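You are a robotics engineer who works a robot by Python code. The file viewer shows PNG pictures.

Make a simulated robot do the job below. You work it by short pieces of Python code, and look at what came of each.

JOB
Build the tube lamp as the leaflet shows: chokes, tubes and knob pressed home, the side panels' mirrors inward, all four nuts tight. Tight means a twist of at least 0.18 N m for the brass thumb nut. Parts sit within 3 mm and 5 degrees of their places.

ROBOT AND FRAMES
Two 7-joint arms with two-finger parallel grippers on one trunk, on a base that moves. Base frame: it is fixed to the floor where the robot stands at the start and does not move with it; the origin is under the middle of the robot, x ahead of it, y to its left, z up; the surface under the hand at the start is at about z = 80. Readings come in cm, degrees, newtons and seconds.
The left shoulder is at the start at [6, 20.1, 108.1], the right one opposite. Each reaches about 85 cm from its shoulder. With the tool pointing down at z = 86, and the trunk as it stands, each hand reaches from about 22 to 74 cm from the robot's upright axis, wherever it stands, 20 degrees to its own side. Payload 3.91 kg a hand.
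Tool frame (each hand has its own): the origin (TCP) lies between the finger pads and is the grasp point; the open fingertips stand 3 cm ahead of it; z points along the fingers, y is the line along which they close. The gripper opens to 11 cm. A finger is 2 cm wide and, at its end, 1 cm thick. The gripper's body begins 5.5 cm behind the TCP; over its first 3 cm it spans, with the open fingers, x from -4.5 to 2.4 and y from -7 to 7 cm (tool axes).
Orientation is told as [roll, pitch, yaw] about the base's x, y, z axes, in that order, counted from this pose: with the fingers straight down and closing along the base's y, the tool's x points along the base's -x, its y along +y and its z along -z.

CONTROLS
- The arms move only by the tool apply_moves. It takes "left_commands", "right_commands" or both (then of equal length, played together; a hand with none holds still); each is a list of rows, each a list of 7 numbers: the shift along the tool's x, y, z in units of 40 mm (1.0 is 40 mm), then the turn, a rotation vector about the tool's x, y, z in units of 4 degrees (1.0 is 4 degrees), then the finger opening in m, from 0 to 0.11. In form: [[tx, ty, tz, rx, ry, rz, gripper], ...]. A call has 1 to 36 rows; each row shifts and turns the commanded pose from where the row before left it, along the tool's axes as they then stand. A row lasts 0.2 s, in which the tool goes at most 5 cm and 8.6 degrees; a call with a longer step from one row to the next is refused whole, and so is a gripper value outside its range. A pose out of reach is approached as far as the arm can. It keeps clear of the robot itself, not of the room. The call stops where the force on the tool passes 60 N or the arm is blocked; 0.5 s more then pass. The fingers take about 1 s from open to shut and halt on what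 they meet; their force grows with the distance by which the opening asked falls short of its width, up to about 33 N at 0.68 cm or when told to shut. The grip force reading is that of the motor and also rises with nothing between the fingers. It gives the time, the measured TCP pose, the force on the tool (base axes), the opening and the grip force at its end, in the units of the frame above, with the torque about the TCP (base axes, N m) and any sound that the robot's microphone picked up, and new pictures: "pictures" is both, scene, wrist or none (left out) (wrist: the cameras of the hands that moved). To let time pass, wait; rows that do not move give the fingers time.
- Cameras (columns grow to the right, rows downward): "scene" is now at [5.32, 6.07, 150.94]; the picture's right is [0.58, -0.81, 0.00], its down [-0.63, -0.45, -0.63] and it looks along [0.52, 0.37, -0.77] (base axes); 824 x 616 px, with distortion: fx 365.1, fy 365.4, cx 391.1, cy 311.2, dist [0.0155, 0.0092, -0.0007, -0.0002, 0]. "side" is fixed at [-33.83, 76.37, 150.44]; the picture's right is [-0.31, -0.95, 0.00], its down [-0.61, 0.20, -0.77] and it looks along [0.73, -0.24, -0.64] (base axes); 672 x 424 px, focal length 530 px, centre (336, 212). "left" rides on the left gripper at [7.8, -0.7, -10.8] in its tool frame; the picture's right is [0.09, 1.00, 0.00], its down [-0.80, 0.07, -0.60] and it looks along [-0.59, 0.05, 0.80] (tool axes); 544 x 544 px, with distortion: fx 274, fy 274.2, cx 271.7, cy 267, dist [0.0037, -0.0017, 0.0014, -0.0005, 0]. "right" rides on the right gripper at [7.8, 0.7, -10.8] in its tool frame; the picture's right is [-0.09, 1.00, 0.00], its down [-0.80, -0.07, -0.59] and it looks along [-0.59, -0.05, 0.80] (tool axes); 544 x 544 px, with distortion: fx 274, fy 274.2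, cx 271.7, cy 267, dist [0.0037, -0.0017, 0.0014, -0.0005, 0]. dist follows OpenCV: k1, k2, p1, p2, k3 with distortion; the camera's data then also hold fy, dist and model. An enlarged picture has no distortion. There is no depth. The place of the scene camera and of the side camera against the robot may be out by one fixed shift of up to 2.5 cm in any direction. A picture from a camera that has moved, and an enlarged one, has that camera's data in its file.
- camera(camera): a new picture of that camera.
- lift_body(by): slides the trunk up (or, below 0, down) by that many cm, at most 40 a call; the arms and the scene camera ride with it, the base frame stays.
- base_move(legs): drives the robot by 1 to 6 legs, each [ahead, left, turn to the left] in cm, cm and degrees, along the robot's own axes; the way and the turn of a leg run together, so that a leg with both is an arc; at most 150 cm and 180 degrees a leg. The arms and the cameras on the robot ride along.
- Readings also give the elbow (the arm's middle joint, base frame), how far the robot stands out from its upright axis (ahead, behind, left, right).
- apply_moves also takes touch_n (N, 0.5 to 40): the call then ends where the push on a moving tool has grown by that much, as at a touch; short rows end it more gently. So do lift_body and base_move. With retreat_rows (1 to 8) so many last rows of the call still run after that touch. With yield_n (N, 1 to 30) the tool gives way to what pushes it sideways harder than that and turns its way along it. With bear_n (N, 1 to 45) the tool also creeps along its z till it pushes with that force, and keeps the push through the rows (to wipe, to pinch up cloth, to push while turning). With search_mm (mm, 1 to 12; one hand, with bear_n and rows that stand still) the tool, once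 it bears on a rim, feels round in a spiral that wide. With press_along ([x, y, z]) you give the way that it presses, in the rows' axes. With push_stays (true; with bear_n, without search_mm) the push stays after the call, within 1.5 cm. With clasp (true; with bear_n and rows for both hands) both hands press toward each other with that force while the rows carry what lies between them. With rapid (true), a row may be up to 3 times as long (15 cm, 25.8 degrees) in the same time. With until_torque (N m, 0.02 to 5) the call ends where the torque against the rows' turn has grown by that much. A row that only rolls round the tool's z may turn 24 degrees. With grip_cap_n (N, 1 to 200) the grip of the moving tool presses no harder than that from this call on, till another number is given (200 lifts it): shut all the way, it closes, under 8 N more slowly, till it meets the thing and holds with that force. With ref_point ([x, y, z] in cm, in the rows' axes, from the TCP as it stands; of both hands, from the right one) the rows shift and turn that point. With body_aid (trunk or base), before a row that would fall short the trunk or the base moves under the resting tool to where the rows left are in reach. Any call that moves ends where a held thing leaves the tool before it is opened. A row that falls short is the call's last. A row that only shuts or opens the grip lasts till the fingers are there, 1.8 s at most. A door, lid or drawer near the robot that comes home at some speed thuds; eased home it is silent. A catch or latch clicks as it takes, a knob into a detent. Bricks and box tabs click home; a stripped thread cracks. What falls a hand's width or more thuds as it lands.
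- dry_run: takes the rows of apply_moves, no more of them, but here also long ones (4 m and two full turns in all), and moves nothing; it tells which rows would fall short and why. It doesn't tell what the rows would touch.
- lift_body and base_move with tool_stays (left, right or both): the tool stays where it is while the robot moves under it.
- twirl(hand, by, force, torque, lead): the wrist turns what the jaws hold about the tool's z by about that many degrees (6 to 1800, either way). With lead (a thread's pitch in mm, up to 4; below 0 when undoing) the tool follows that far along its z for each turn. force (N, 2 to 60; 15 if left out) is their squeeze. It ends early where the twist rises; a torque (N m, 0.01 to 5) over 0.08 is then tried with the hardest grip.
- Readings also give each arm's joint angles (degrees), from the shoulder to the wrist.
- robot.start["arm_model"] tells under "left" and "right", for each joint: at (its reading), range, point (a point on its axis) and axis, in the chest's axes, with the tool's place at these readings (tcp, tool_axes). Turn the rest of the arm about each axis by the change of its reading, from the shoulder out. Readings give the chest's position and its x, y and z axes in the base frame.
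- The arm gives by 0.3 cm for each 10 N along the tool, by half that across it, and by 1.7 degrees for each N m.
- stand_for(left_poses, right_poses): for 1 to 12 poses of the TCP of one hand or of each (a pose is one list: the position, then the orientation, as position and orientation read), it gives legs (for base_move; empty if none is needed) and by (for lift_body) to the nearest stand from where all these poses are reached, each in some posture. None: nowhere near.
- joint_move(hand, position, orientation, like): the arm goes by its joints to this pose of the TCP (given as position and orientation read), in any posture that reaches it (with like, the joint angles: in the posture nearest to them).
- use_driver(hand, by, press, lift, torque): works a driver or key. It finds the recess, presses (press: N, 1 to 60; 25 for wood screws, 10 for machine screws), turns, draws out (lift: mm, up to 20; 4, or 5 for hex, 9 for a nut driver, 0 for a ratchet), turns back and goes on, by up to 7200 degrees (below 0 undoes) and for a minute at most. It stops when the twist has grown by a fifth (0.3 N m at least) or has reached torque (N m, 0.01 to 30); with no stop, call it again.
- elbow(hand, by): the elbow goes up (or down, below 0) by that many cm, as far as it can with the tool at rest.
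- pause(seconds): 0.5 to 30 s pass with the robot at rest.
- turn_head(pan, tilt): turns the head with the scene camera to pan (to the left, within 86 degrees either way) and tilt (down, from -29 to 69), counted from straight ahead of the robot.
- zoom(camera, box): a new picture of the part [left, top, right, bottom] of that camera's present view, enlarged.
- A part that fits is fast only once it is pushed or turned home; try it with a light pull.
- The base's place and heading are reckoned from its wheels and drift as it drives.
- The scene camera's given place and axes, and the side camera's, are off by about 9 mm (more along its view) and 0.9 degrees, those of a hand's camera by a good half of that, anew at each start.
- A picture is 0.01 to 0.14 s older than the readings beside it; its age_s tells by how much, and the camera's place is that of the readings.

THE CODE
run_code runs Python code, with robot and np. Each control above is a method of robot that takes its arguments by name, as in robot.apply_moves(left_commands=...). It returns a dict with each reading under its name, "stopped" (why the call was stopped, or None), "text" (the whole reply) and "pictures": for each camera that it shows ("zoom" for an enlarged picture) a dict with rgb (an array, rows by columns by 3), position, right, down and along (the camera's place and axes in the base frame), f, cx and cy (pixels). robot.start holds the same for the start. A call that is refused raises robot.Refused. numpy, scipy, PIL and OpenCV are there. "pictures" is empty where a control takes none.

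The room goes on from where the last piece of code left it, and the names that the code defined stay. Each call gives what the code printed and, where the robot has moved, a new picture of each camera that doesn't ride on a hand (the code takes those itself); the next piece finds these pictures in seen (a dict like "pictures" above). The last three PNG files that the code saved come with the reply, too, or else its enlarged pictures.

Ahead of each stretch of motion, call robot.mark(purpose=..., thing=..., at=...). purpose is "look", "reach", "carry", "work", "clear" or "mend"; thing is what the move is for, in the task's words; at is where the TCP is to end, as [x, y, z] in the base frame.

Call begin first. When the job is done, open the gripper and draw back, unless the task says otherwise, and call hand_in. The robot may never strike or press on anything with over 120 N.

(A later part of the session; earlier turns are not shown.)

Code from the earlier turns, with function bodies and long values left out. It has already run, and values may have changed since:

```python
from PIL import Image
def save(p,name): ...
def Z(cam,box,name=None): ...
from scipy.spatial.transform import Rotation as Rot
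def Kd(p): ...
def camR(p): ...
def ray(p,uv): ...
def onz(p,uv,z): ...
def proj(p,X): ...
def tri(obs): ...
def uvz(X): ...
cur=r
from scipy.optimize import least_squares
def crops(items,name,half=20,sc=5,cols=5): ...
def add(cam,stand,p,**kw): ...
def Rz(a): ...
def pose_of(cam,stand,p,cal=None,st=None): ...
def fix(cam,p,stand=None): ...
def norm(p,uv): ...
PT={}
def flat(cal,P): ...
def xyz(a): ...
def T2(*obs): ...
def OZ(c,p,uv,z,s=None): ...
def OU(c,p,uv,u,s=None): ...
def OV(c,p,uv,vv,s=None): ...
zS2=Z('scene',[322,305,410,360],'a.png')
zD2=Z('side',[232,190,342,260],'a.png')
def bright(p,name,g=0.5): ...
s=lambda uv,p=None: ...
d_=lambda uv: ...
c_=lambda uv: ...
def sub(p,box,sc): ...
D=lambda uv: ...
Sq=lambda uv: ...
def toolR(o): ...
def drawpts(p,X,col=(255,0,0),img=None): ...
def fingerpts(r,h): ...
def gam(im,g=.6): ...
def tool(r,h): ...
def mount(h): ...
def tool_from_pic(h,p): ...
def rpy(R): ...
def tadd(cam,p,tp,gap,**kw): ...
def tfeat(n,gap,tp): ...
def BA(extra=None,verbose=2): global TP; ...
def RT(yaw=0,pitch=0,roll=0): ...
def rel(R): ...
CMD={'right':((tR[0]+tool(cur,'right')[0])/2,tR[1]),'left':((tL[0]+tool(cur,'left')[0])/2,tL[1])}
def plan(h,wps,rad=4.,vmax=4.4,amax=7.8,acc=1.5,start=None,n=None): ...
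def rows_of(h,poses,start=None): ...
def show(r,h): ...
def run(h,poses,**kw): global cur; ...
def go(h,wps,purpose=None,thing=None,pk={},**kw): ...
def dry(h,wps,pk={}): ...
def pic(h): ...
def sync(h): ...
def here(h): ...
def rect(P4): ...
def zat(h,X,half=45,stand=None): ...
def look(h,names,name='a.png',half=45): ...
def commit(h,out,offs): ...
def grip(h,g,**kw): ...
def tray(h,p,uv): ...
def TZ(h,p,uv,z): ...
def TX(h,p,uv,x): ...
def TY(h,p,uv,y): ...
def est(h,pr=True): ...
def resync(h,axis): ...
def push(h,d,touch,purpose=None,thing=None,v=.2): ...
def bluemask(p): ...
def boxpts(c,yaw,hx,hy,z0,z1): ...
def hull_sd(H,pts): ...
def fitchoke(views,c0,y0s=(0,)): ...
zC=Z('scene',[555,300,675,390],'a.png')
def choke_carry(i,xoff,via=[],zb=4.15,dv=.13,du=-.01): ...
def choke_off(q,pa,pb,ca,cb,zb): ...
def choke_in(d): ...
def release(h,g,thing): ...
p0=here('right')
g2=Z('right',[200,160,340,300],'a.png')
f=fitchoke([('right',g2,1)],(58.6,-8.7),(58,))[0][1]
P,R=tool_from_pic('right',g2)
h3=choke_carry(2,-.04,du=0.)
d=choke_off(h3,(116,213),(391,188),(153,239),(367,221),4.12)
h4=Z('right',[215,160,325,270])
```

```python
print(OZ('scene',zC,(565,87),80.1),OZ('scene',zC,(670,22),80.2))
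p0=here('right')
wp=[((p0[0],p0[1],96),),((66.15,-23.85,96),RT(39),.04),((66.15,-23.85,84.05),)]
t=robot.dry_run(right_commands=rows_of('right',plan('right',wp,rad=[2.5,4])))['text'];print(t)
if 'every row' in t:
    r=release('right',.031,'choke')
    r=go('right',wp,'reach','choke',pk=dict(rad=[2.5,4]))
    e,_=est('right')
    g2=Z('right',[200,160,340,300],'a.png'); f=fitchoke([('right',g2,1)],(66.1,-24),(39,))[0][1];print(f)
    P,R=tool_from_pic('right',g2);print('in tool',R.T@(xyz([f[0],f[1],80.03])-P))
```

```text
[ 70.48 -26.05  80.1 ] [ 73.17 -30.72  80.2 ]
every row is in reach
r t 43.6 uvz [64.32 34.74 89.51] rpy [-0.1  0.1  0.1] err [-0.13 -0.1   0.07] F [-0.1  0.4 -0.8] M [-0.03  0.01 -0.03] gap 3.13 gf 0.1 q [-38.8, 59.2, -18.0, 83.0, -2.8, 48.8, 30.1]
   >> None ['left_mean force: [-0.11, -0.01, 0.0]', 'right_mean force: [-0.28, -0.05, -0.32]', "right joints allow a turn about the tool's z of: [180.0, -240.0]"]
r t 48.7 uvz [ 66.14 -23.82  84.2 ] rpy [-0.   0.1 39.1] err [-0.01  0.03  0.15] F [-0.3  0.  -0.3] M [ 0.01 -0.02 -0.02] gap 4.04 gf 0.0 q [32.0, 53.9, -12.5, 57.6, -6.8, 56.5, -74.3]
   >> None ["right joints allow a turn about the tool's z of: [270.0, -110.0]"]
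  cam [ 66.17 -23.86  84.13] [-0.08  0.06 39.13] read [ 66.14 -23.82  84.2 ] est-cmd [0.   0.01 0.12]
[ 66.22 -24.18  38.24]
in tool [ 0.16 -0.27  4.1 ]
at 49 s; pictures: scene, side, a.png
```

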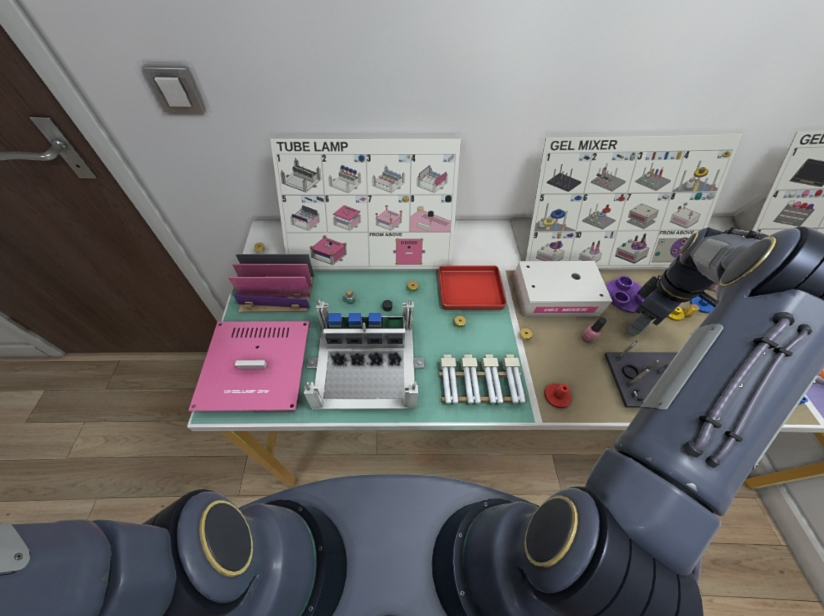

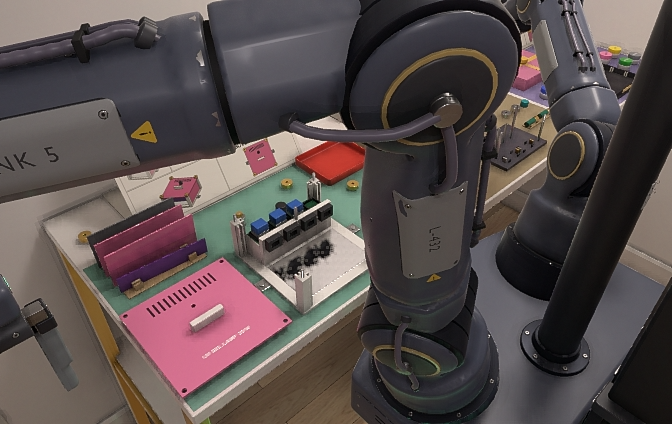

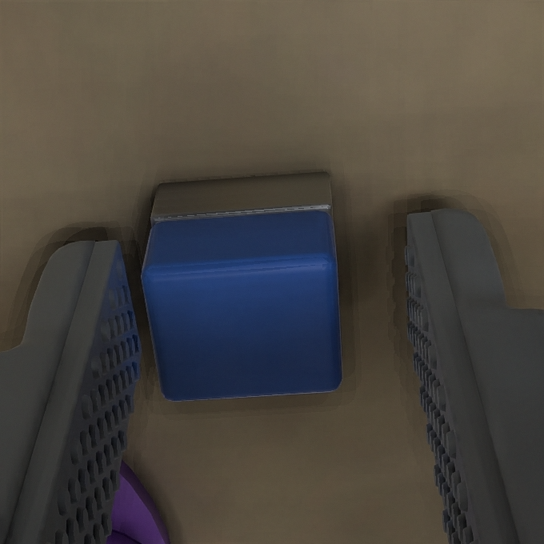

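```python
r=grip('right',0.)
h3=choke_carry(3,.16,du=0.,dv=.08)
```

```text
r t 49.4 uvz [ 66.11 -23.85  84.17] rpy [ 0.   0.2 39.1] err [-0.04  0.    0.12] F [0.6 0.3 0.6] M [-0.03 -0.01  0.  ] gap 2.53 gf 32.8 q [32.0, 53.9, -12.5, 57.6, -6.8, 56.5, -74.3]
   >> None ['left_mean force: [0.09, 0.31, 0.0]', 'right_mean force: [0.43, -0.17, -0.05]', "right joints allow a turn about the tool's z of: [270.0, -110.0]"]
r t 54.3 uvz [64.28 30.58 90.17] rpy [-0.2 -0.1  0.2] err [-0.32 -0.09 -0.05] F [-0.3  0.  -0.7] M [-0.    0.02 -0.03] gap 2.53 gf 33.1 q [-35.3, 54.7, -18.0, 87.8, -5.2, 47.2, 27.2]
   >> None ["right joints allow a turn about the tool's z of: [190.0, -230.0]"]
  cam [64.53 30.61 90.34] [-0.13 -0.1   0.23] read [64.28 30.58 90.17] est-cmd [-0.19 -0.07  0.03]
at 54 s; pictures: scene, side, c.png
```

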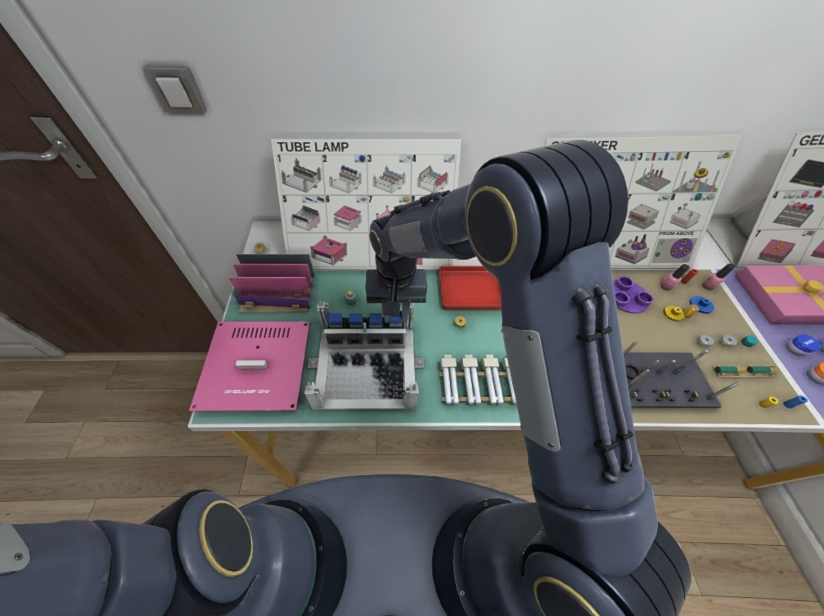

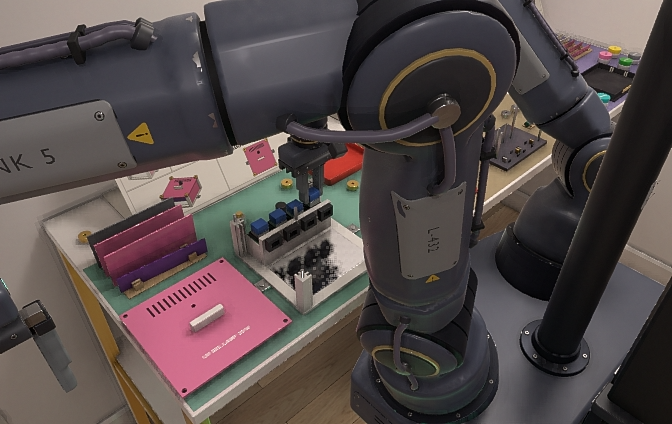

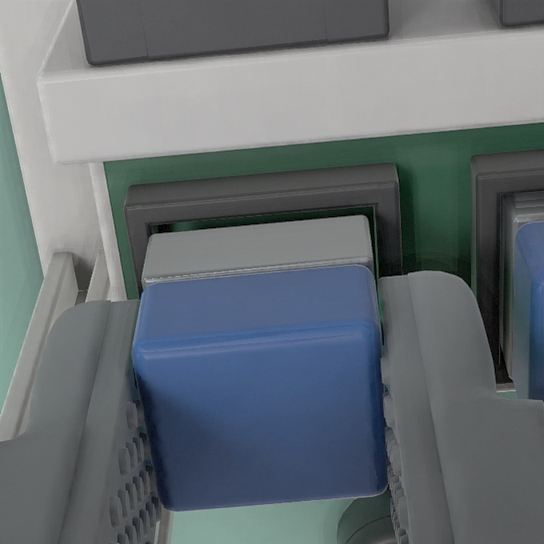

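```python
d=choke_off(h3,(124,205),(399,181),(150,235),(367,215),4.12)
r=choke_in(d+[-.06,0,0])
h4=Z('right',[215,160,325,270]);Image.fromarray(gam(h4['rgb'])).save('c.png')
```

```text
[ 1.43 -1.58  4.58] [1.41 1.71 4.58] [ 1.22 -1.27  4.12] [1.22 1.3  4.12] du,dv 0.16 0.05
r t 56.5 uvz [64.4  30.69 89.29] rpy [-0.2  0.   0.2] err [-0.3  -0.02  0.67] F [-2.8 -0.9  1. ] M [ 0.02  0.05 -0.04] gap 2.53 gf 33.2 q [-34.8, 55.9, -17.8, 87.4, -5.1, 46.4, 27.1]
   >> stopped in row 8 (right hand): the force on the tool changed by as much as was asked; the commanded pose now lies on the row's line, as far along as the tool got ["right joints allow a turn about the tool's z of: [190.0, -230.0]", 'heard: snap', "stopped in row 8 (right hand): the force on the tool changed by as much as was asked; the commanded pose now lies on the row's line, as far along as the tool got"]
[64.7  30.71 89.32]
r t 58.1 uvz [64.4  30.69 89.29] rpy [-0.2  0.   0.2] err [-0.3  -0.02 -0.53] F [-3.5  0.9 -0.2] M [ 0.    0.03 -0.03] gap 2.53 gf 33.2 q [-34.8, 55.9, -17.8, 87.5, -5.1, 46.3, 27.1]
   >> stopped in row 5 (right hand): the force on the tool changed by as much as was asked; the commanded pose now lies on the row's line, as far along as the tool got ["right joints allow a turn about the tool's z of: [190.0, -230.0]", "stopped in row 5 (right hand): the force on the tool changed by as much as was asked; the commanded pose now lies on the row's line, as far along as the tool got"]
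  at [64.7  30.71 89.32]
at 58 s; pictures: scene, side, c.png
```

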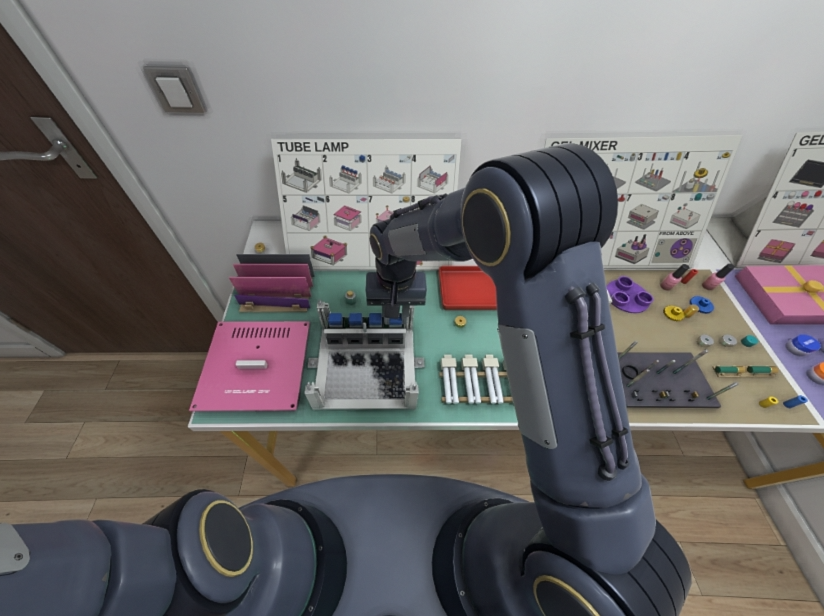

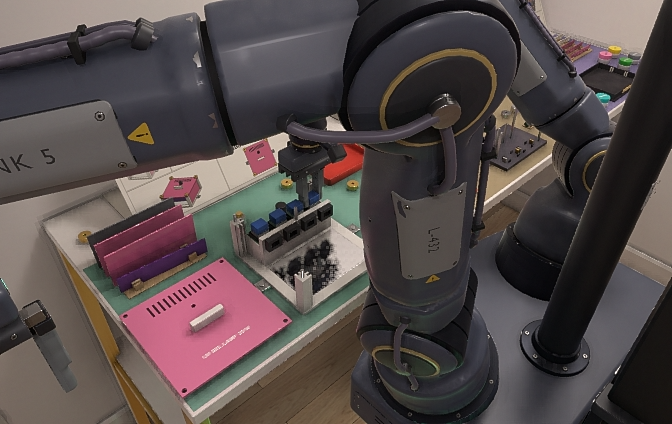

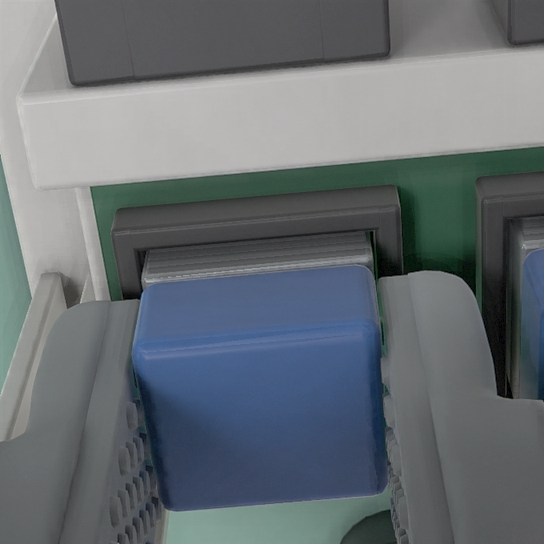

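```python
print('t1',[T2(D(a),Sq(b))[0] for a,b in [((325,383),(141,626)),((426,323),(388,625)),((489,366),(404,770)),((394,427),(158,772)),((391,487),(141,837)),((314,363),(188,567))]])
print('sock',[T2(('scene',1,zS2,a),('side',1,zD2,b))[0] for a,b in [((77,374),(243,325)),((154,374),(289,299)),((81,398),(245,350)),((158,398),(291,324)),((651,373),(558,140)),((728,372),(599,118)),((651,397),(558,163)),((727,397),(598,140))]])
r=release('right',.031,'choke')
p0=here('right')
r=go('right',[((p0[0],p0[1],95),),((56.35,19.65,95),RT(0),.036),((56.35,19.65,86.6),)],'reach','tube',pk=dict(rad=[2.,3]))
est('right')
t1=Z('right',[190,130,350,290],'a.png'); save(pic('right'),'b.png')
```

```text
t1 [array([57.52, 21.  , 82.54]), array([57.47, 18.04, 82.57]), array([55.64, 18.05, 82.48]), array([55.6 , 20.95, 82.5 ]), array([55.53, 20.98, 80.94]), array([58.53, 20.29, 82.1 ])]
sock [array([59.75, 43.96, 86.35]), array([59.72, 42.27, 86.37]), array([59.72, 44.  , 85.38]), array([59.69, 42.29, 85.39]), array([59.69, 31.44, 86.45]), array([59.66, 29.75, 86.46]), array([59.67, 31.45, 85.49]), array([59.63, 29.77, 85.54])]
r t 59.0 uvz [64.61 30.67 89.28] rpy [-0.2  0.   0.2] err [-0.09 -0.05 -0.04] F [-0.3  0.5 -0.2] M [0.04 0.03 0.02] gap 3.15 gf 0.1 q [-34.8, 56.0, -17.8, 87.2, -5.1, 46.5, 27.1]
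   >> None ['left_mean force: [0.2, 0.38, 0.28]', 'right_mean force: [-1.16, -0.54, -0.72]', "right joints allow a turn about the tool's z of: [190.0, -230.0]"]
r t 61.1 uvz [56.13 19.45 86.76] rpy [-0.1  0.   0.1] err [-0.22 -0.2   0.16] F [-0.3  0.5 -0.1] M [-0.02  0.02 -0.02] gap 3.63 gf 0.1 q [-28.6, 44.4, -21.5, 113.9, -10.1, 28.6, 21.2]
   >> None ["right joints allow a turn about the tool's z of: [210.0, -240.0]"]
  cam [56.19 19.53 86.72] [-0.13  0.08  0.2 ] read [56.13 19.45 86.76] est-cmd [-0.19 -0.16  0.14]
at 61 s; pictures: scene, side, a.png, b.png
```

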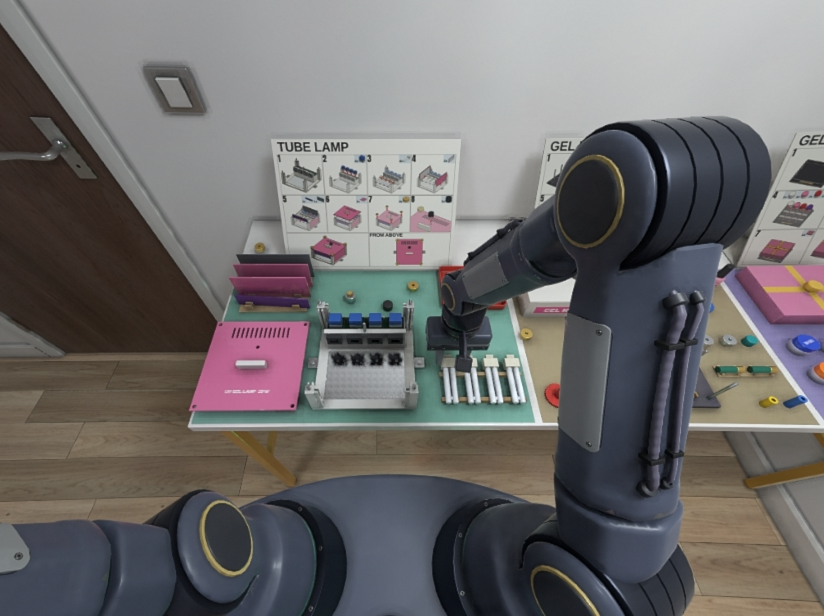

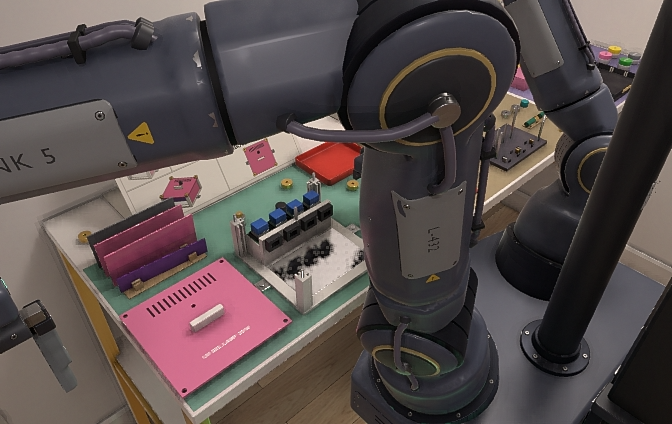

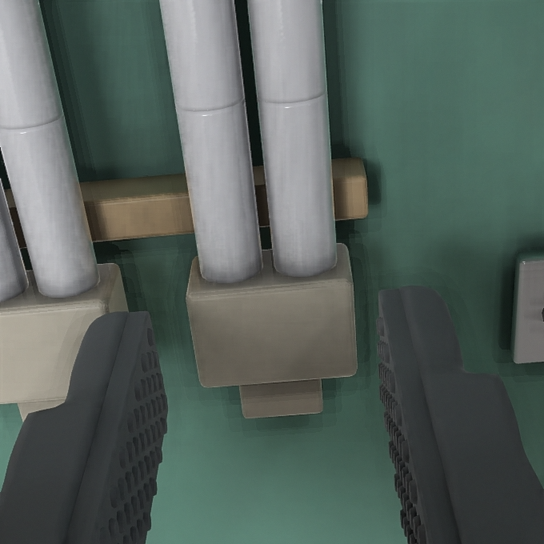

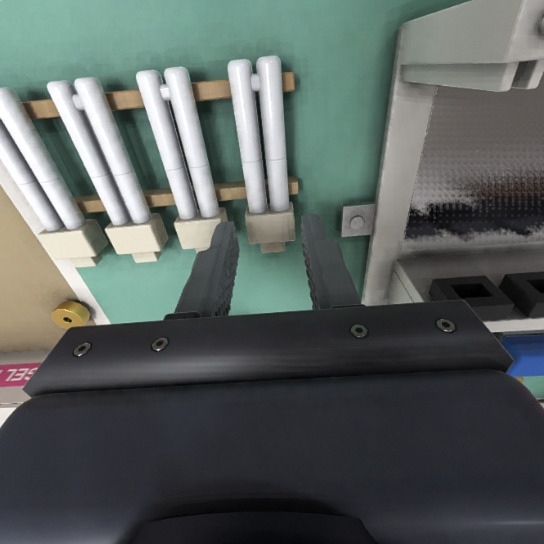

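```python
z=86.74-82.52
B=[TZ('right',t1,uv,z) for uv in [(186,297),(353,282),(357,374),(200,388)]];print(B,rect(B))
print('plug',[TZ('right',t1,uv,z+.43) for uv in [(243,418),(323,412)]],'nb',TZ('right',t1,(107,306),z))
H=pic('right')
print('tips',[OZ('right',H,uv,81.65) for uv in [(239,60),(268,56)]])
print('bottom front',TX('right',t1,(345,243),B[1][0]),TX('right',t1,(192,258),B[0][0]))
for a,b,c in [((357,374),(141,626),(325,383)),((200,388),(388,625),(426,323)),((323,412),(188,567),(314,363)),((243,418),(319,566),(367,330)),((345,243),(141,837),(391,487))]:
    print(T2(('right',1,t1,a),Sq(b),D(c)))
```

```text
[array([ 0.56, -1.41,  4.22]), array([0.56, 1.54, 4.22]), array([-1.31,  1.52,  4.22]), array([-1.33, -1.44,  4.22])] (array([-0.38,  0.05,  4.22]), np.float64(2.95), np.float64(89.8), np.float64(1.88), np.float64(-179.3))
plug [array([-2.36, -0.76,  4.65]), array([-2.38,  0.83,  4.65])] nb [ 0.52 -2.83  4.22]
tips [array([48.13, 18.92, 81.65]), array([48.11, 20.27, 81.65])]
bottom front [0.56 1.5  5.93] [ 0.56 -1.43  5.89]
(array([57.47, 21.03, 82.58]), [0.03, 0.05, 0.06])
(array([57.45, 18.08, 82.61]), [0.03, 0.04, 0.01])
(array([58.49, 20.33, 82.17]), [0.03, 0.05, 0.02])
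(array([58.47, 18.75, 82.19]), [0.03, 0.05, 0.02])
(array([55.53, 21.  , 80.97]), [0.02, 0.06, 0.04])
at 61 s; pictures: none, as the robot has not moved
```

```python
p0=here('right')
r=go('right',[(p0+[0.03,.24,-.6],),((p0[0]+.03,p0[1]+.24,83.87),)],'reach','tube',pk=dict(rad=.3,vmax=.5,acc=.5),touch_n=4)
est('right'); t2=Z('right',[190,130,350,290],'a.png')
```

```text
r t 62.8 uvz [56.3  19.6  83.86] rpy [-0.1  0.   0.1] err [-0.08 -0.29 -0.01] F [ 0.9  0.8 -0.1] M [ 0.   -0.01  0.02] gap 3.63 gf 0.0 q [-26.9, 49.2, -20.9, 113.2, -9.8, 24.3, 21.2]
   >> None ["right joints allow a turn about the tool's z of: [210.0, -240.0]"]
  cam [56.33 19.73 83.85] [-0.14  0.12  0.22] read [56.3  19.6  83.86] est-cmd [-0.07 -0.22 -0.02]
at 63 s; pictures: scene, side, a.png
```

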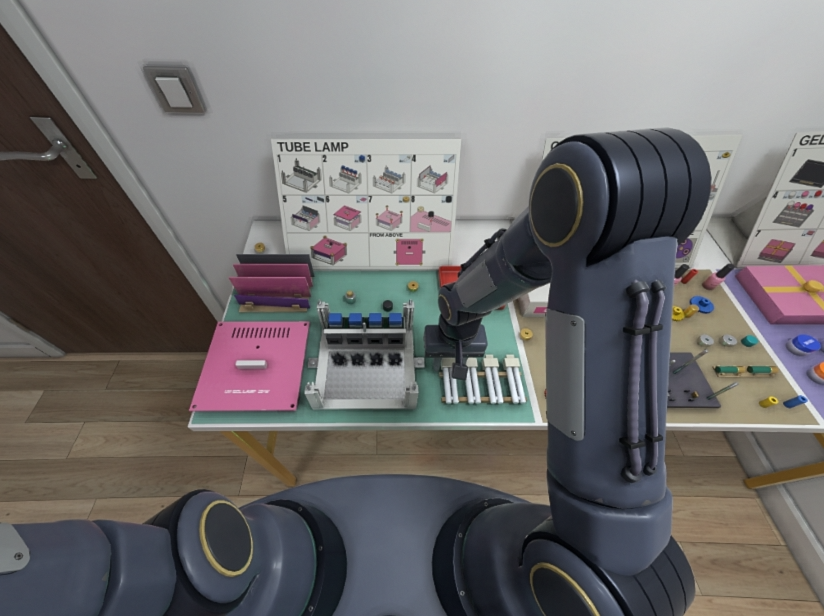

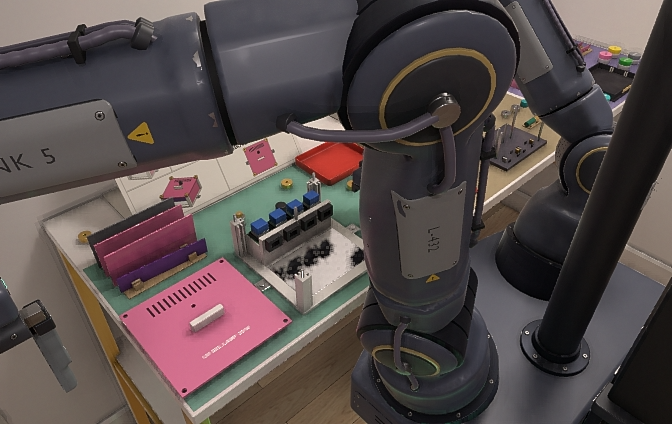

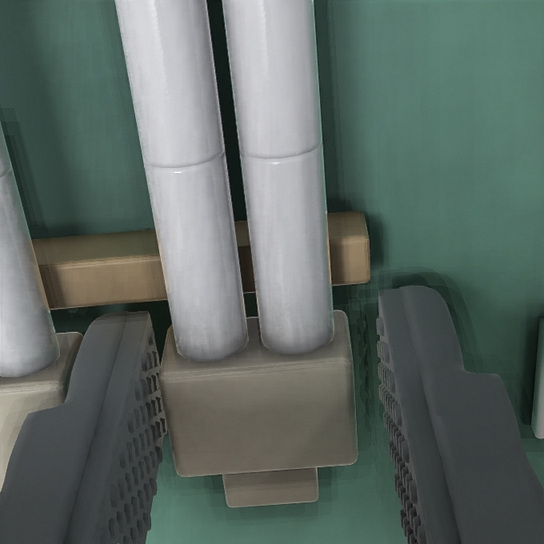

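```python
z=83.86-82.57
B=[TZ('right',t2,uv,z) for uv in [(160,376),(352,359),(358,463),(177,478)]];print(rect(B))
p0=here('right')
r=run('right',[(xyz(p0+[0,-.14,0]),CMD['right'][1],0.)])
if r['right_gripper_force']<25: r=grip('right',0.)
est('right');t3=Z('right',[190,130,350,290],'a.png')
p0=here('right')
r=go('right',[((p0[0],p0[1],94.6),),((57.1,43.22,94.6),),((57.1,43.22,88.05),)],'carry','tube',pk=dict(rad=2.5))
est('right');t4=Z('right',[205,190,335,320]);Image.fromarray(gam(t4['rgb'])).save('b.png');save(pic('right'),'c.png')
```

```text
(array([-0.25, -0.12,  1.29]), np.float64(2.92), np.float64(89.8), np.float64(1.93), np.float64(-179.2))
r t 63.6 uvz [56.38 19.51 83.73] rpy [-0.2  0.1  0.1] err [ 0.   -0.24 -0.14] F [-0.2 -0.2 -0.3] M [ 0.02 -0.04  0.01] gap 2.87 gf 33.2 q [-26.7, 49.2, -20.9, 113.1, -9.8, 24.4, 21.0]
   >> None ["right joints allow a turn about the tool's z of: [210.0, -240.0]"]
  cam [56.42 19.52 83.85] [-0.23  0.18  0.19] read [56.38 19.51 83.73] est-cmd [ 0.02 -0.24 -0.08]
r t 66.4 uvz [57.08 43.19 87.96] rpy [-0.2  0.1  0.1] err [-0.02 -0.03 -0.09] F [ 0.1  0.2 -0.2] M [-0.01 -0.02 -0.01] gap 2.87 gf 33.2 q [-49.4, 62.7, -14.5, 86.4, -3.0, 45.3, 43.3]
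   >> None ["right joints allow a turn about the tool's z of: [170.0, -250.0]"]
  cam [57.1  43.01 88.02] [-0.19  0.16  0.34] read [57.08 43.19 87.96] est-cmd [-0.01 -0.12 -0.06]
at 66 s; pictures: scene, side, a.png, b.png, c.png
```

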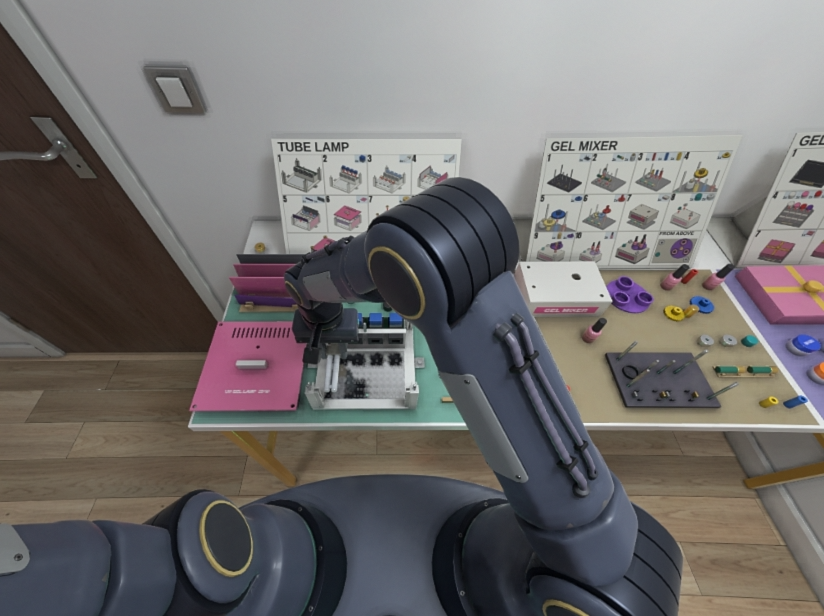

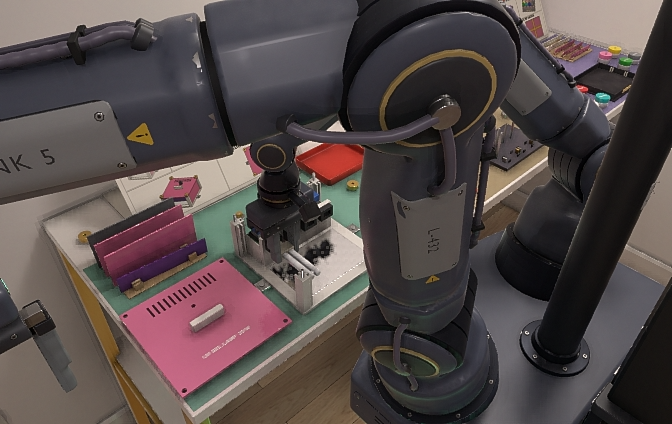

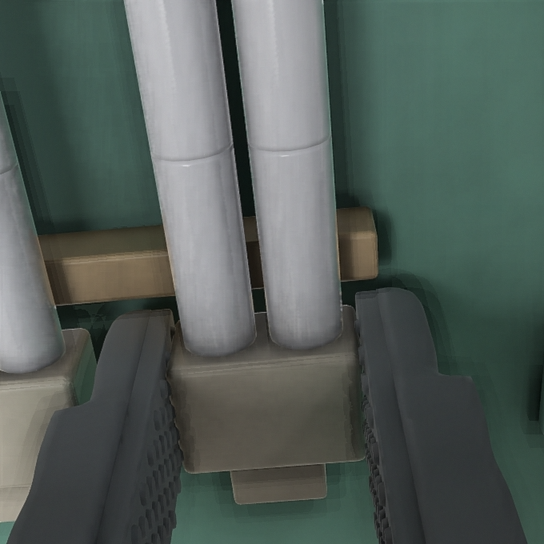

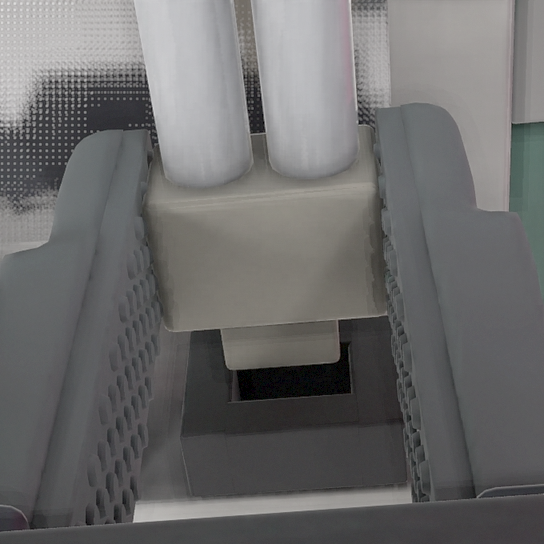

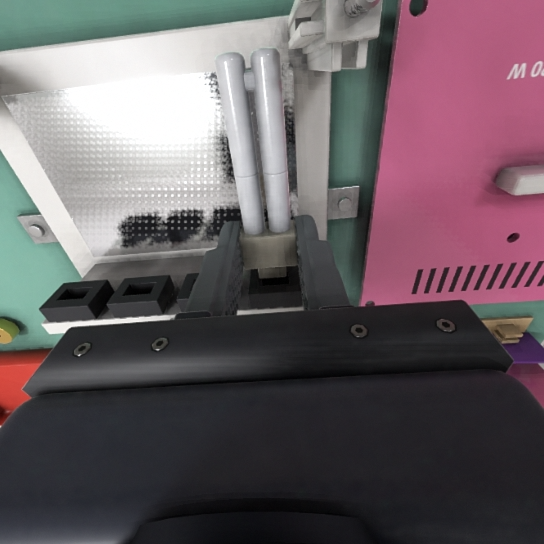

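```python
lk=look('right',['tabR','tabL','sFL','lidFR'],'a.png')
zs=Z('side',[240,205,340,285]); bright(zs,'b.png',.6)
t5=Z('right',[225,225,315,315]);Image.fromarray(gam(t5['rgb'],.5)).save('c.png')
```

```text
at 66 s; pictures: a.png, b.png, c.png
```

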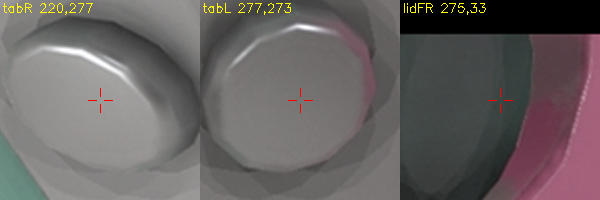

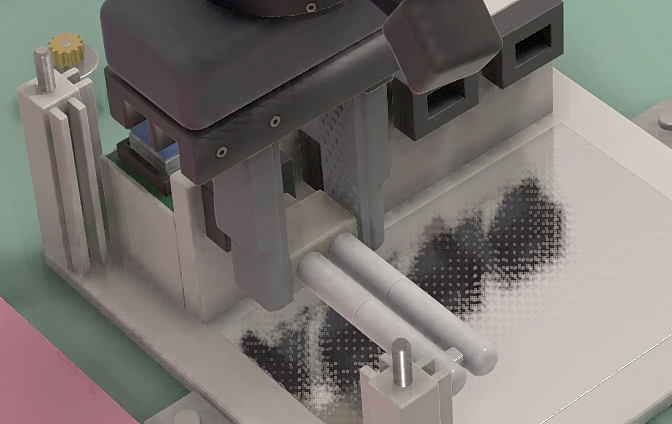

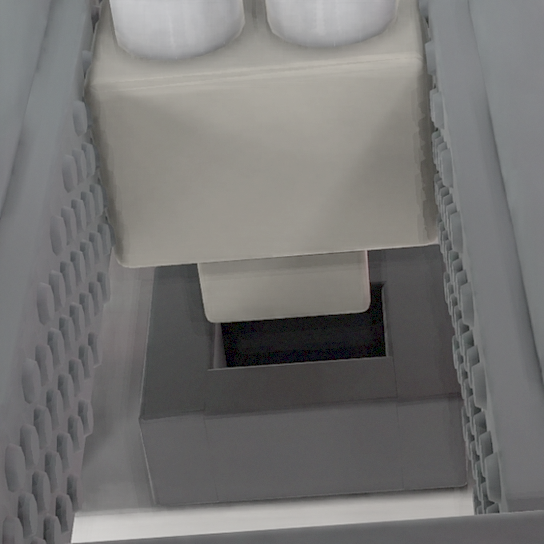

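```python
def locate(h,out,offs,extra=[],sd=.07):
    """true TCP from landmark offsets (crop coordinates); returns uvz shift of the picture's pose"""
    ob=[(PT[n],fix(h,q),np.array([uv[0]+(d[0]-100)/2,uv[1]+(d[1]-100)/2])) for (n,q,uv),d in zip(out,offs) if d is not None]+[(X,fix(h,q),np.array(uv,float)) for X,q,uv in extra]
    P=tool_from_pic(h,ob[0][1] if 0 else (out[0][1] if out else extra[0][1]))[0];Pr=tool(cur,h)[0]
    def res(x):
        o=[]
        for X,q,uv in ob:
            Q=Rot.from_rotvec(np.radians(x[3:])).as_matrix();c=np.array(q['position'])
            o.append((proj(q,c+Q.T@(X-c-x[:3]))[0]-uv)*np.linalg.norm(X-c)/q['f']/.02)
        return np.r_[np.concatenate(o),x[:3]/sd,(P+x[:3]-Pr)/sd,x[3:]/.06]
    so=least_squares(res,np.zeros(6),diff_step=None,x_scale=.1,jac=lambda x:np.array([(res(x+d)-res(x-d))/2e-3 for d in np.eye(6)*1e-3]).T)
    print('  true',uvz(P+so.x[:3]),'res',so.fun[:2*len(ob)].round(1));return uvz(P+so.x[:3])
Pt=locate('right',lk,[(85,112),(89,99),None])
for z in (1.55,1.65,1.75): print(z,'hole',TZ('right',t5,(207,370),z),TZ('right',t5,(393,356),z),'plug',TZ('right',t5,(207,322),z),TZ('right',t5,(371,311),z),'sock top',TZ('right',t5,(138,420),z-.73),TZ('right',t5,(155,505),z-.73))
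print(T2(('right',1,t5,(85,97)),('side',1,zs,(358,225))),T2(('right',1,t5,(122,268)),('side',1,zs,(320,190))))
```

```text
true [57.1  43.09 87.98] res [-0.  -1.  -0.1  1.2]
1.55 hole [-2.65 -0.84  1.55] [-2.66  0.97  1.55] plug [-2.06 -0.77  1.55] [-2.08  0.8   1.55] sock top [-2.59 -1.46  0.82] [-3.71 -1.46  0.82]
1.65 hole [-2.74 -0.86  1.65] [-2.74  0.98  1.65] plug [-2.14 -0.78  1.65] [-2.16  0.8   1.65] sock top [-2.68 -1.48  0.92] [-3.81 -1.48  0.92]
1.75 hole [-2.82 -0.87  1.75] [-2.82  0.98  1.75] plug [-2.22 -0.79  1.75] [-2.24  0.8   1.75] sock top [-2.77 -1.5   1.02] [-3.91 -1.5   1.02]
(array([56.86, 41.33, 85.83]), [0.1, 0.1]) (array([58.46, 41.54, 86.44]), [0.01, 0.01])
at 66 s; pictures: none, as the robot has not moved
```

```python
print(TX('right',t5,(382,283),-2.65))
p0=here('right')
r=go('right',[(p0+[.25,.05,0],),(p0+[2.3,.05,0],)],'work','tube',pk=dict(rad=.1,vmax=.3,acc=.3),touch_n=12)
print(resync('right',[1,0,0]));est('right')
t6=Z('right',[225,225,315,315]);Image.fromarray(gam(t6['rgb'],.5)).save('c.png')
```

```text
[-2.65  0.93  2.72]
r t 68.7 uvz [58.47 43.14 88.05] rpy [-0.2  0.3  0.2] err [-0.93 -0.13  0.  ] F [-2.4  0.3  2.7] M [ 0.05 -0.   -0.09] gap 2.87 gf 33.0 q [-48.1, 63.7, -14.5, 83.4, -3.0, 47.1, 42.4]
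   >> stopped in row 9 (right hand): the force on the tool changed by as much as was asked; the commanded pose now lies on the row's line, as far along as the tool got ["right joints allow a turn about the tool's z of: [170.0, -250.0]", 'heard: snap', "stopped in row 9 (right hand): the force on the tool changed by as much as was asked; the commanded pose now lies on the row's line, as far along as the tool got"]
[58.4  43.27 88.05]
  cam [58.34 43.2  87.97] [-0.19  0.24  0.04] read [58.47 43.14 88.05] est-cmd [-0.   -0.1  -0.04]
at 69 s; pictures: scene, side, c.png
```

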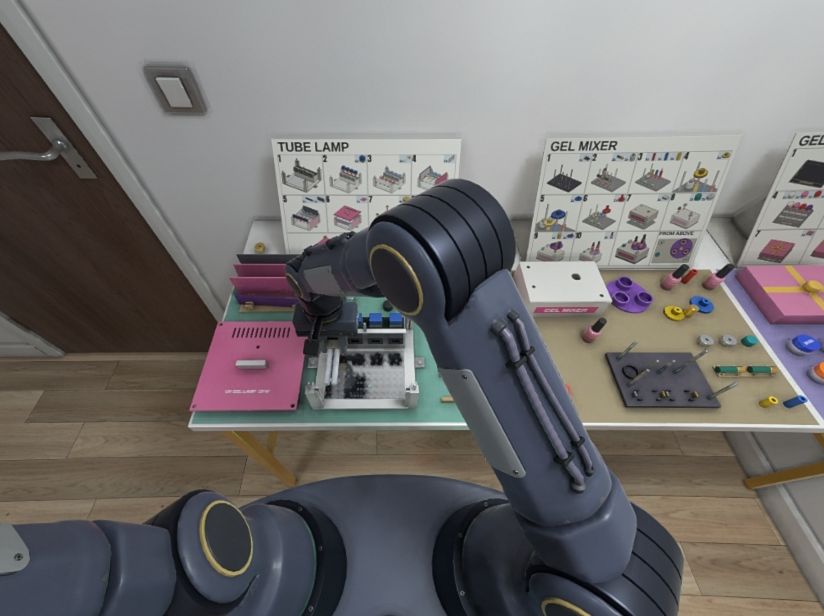

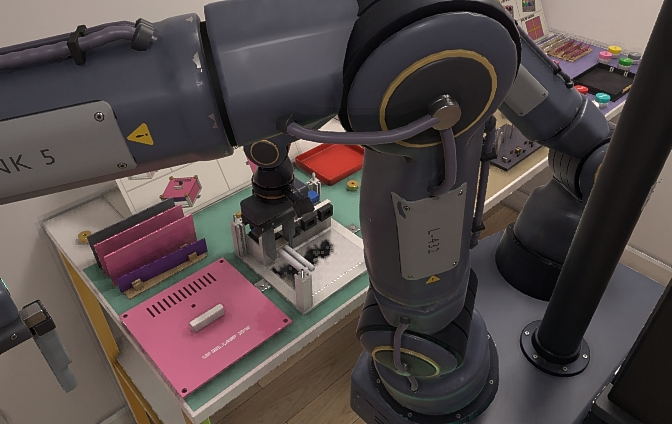

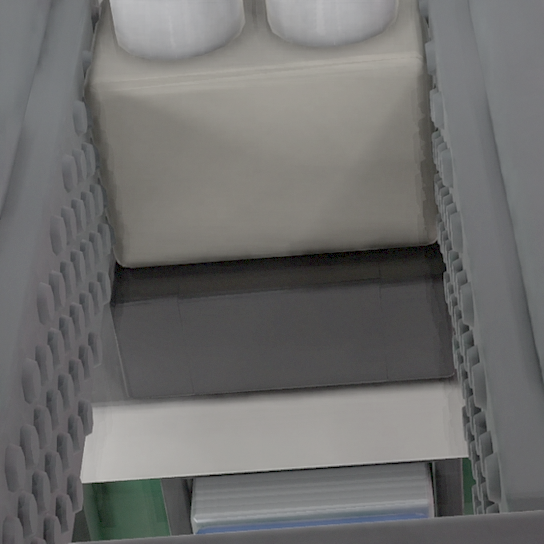

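```python
print(TZ('right',t6,(112,303),.85),TZ('right',t6,(122,268),1.23))
r=push('right',[.7,0,0],18,v=.12)
t7=Z('right',[225,225,315,315]);Image.fromarray(gam(t7['rgb'],.5)).save('c.png')
r=push('right',[-.4,0,0],6,v=.08)
```

```text
[-1.21 -1.49  0.85] [-1.11 -1.41  1.23]
r t 70.3 uvz [58.47 43.14 88.06] rpy [-0.3  0.4  0.1] err [-0.64 -0.13  0.01] F [-17.2  -1.3   2.9] M [ 0.11 -0.15 -0.14] gap 2.87 gf 33.2 q [-47.8, 64.0, -14.4, 82.8, -3.0, 47.5, 42.2]
   >> None ["right joints allow a turn about the tool's z of: [170.0, -250.0]"]
r t 71.7 uvz [58.47 43.14 88.05] rpy [-0.3  0.4  0.1] err [-0.23 -0.13  0.  ] F [-9.4  0.7  2.7] M [ 0.03  0.08 -0.04] gap 2.87 gf 33.3 q [-47.9, 63.9, -14.4, 83.1, -3.0, 47.4, 42.2]
   >> None ["right joints allow a turn about the tool's z of: [170.0, -250.0]"]
at 72 s; pictures: scene, side, c.png
```

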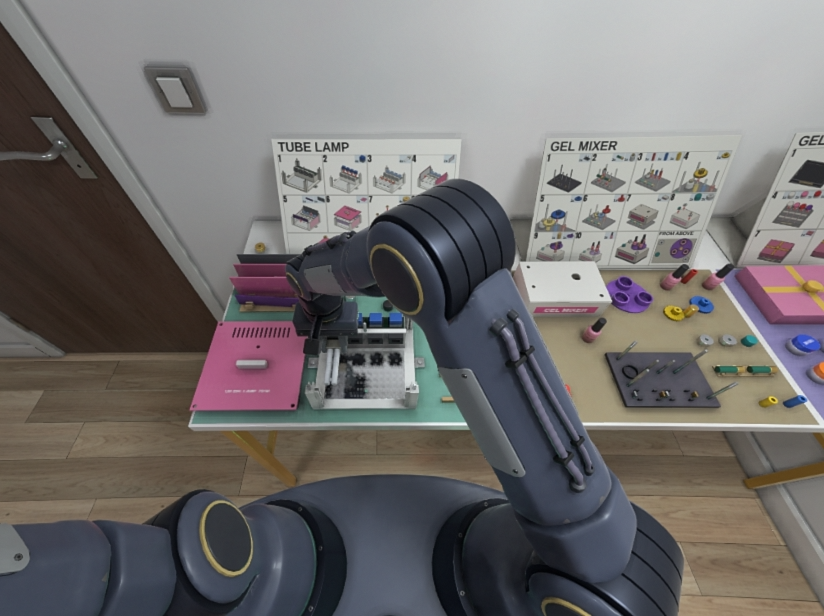

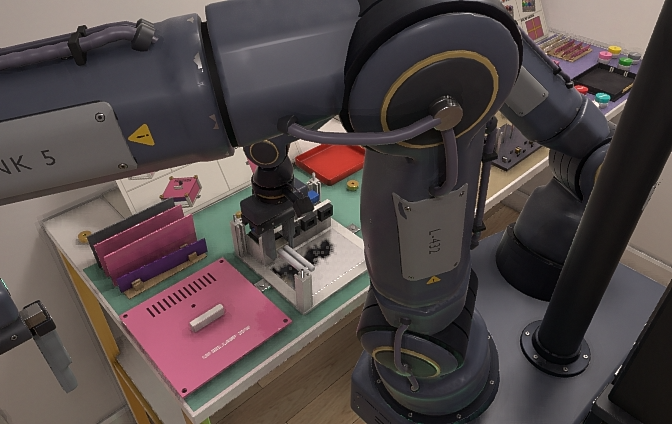

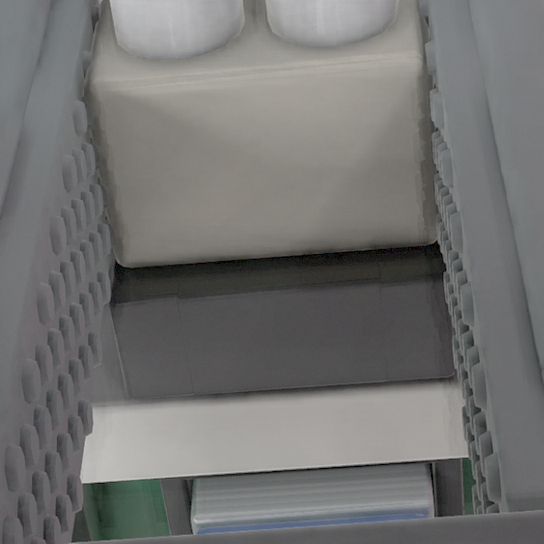

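```python
p0=here('right')
r=go('right',[((58.1,p0[1],p0[2]),)],'work','tube',pk=dict(vmax=.25,acc=.5))
est('right')
```

```text
r t 72.6 uvz [58.47 43.14 88.05] rpy [-0.2  0.3  0.1] err [ 0.37 -0.13  0.  ] F [2.6 2.1 0.6] M [-0.    0.11 -0.03] gap 2.87 gf 32.6 q [-48.1, 63.7, -14.4, 83.5, -3.0, 47.1, 42.4]
   >> None ["right joints allow a turn about the tool's z of: [170.0, -250.0]"]
  cam [58.42 43.16 88.08] [-0.14  0.27  0.09] read [58.47 43.14 88.05] est-cmd [ 0.34 -0.12  0.02]
at 73 s; pictures: scene, side
```

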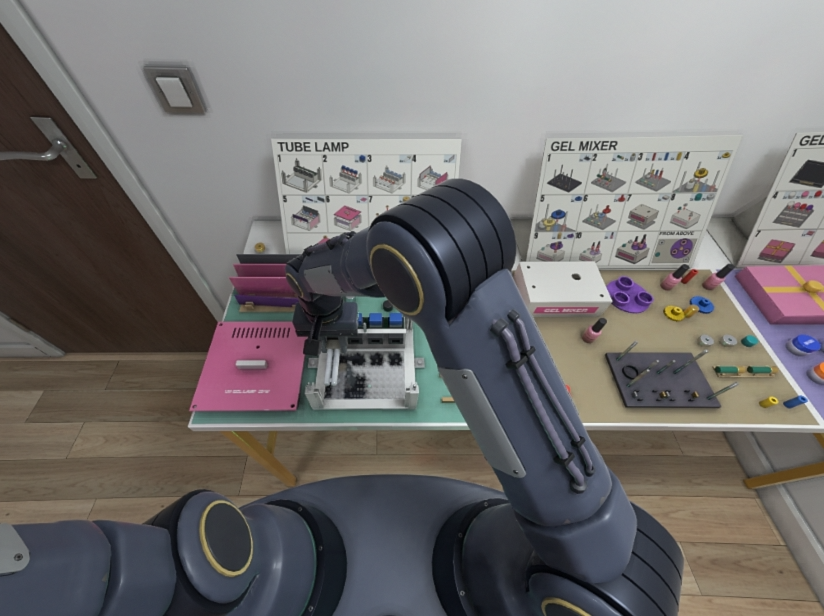

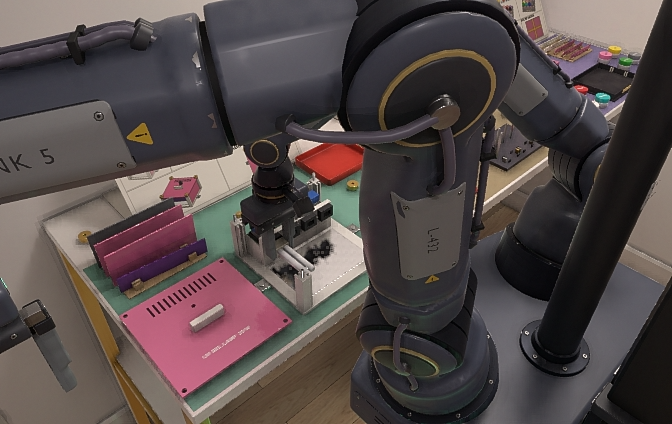

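```python
def tube_hover(v):
    p0=here('right')
    r=go('right',[((p0[0],p0[1],94.2),),((56.25,v,94.2),RT(-.1),.036),((56.25,v,86.0),)],'reach','tube',pk=dict(rad=[2.,3]))
    e,_=est('right');q=Z('right',[190,130,350,290],'a.png');return e,q
r=release('right',.036,'tube')
e,t1=tube_hover(15.17+.22+.2)
```

```text
r t 73.5 uvz [58.17 43.2  87.9 ] rpy [-0.4  0.   0.1] err [ 0.07 -0.07 -0.15] F [ 0.1 -0.2  0.4] M [ 0.    0.   -0.02] gap 3.59 gf 0.0 q [-48.4, 63.6, -14.6, 83.9, -3.2, 46.5, 42.7]
   >> None ['left_mean force: [0.04, 0.02, 0.3]', 'right_mean force: [1.52, 1.37, 1.38]', "right joints allow a turn about the tool's z of: [170.0, -250.0]"]
r t 76.4 uvz [56.31 15.36 86.08] rpy [-0.3 -0.1  0.1] err [ 0.06 -0.23  0.08] F [-0.4  0.8  0.6] M [0.04 0.01 0.02] gap 3.59 gf 0.1 q [-22.4, 42.9, -21.8, 115.0, -12.3, 26.6, 16.9]
   >> None ["right joints allow a turn about the tool's z of: [220.0, -230.0]"]
  cam [56.39 15.37 86.02] [-0.2  -0.12  0.09] read [56.31 15.36 86.08] est-cmd [ 0.1  -0.23  0.05]
at 76 s; pictures: scene, side, a.png
```

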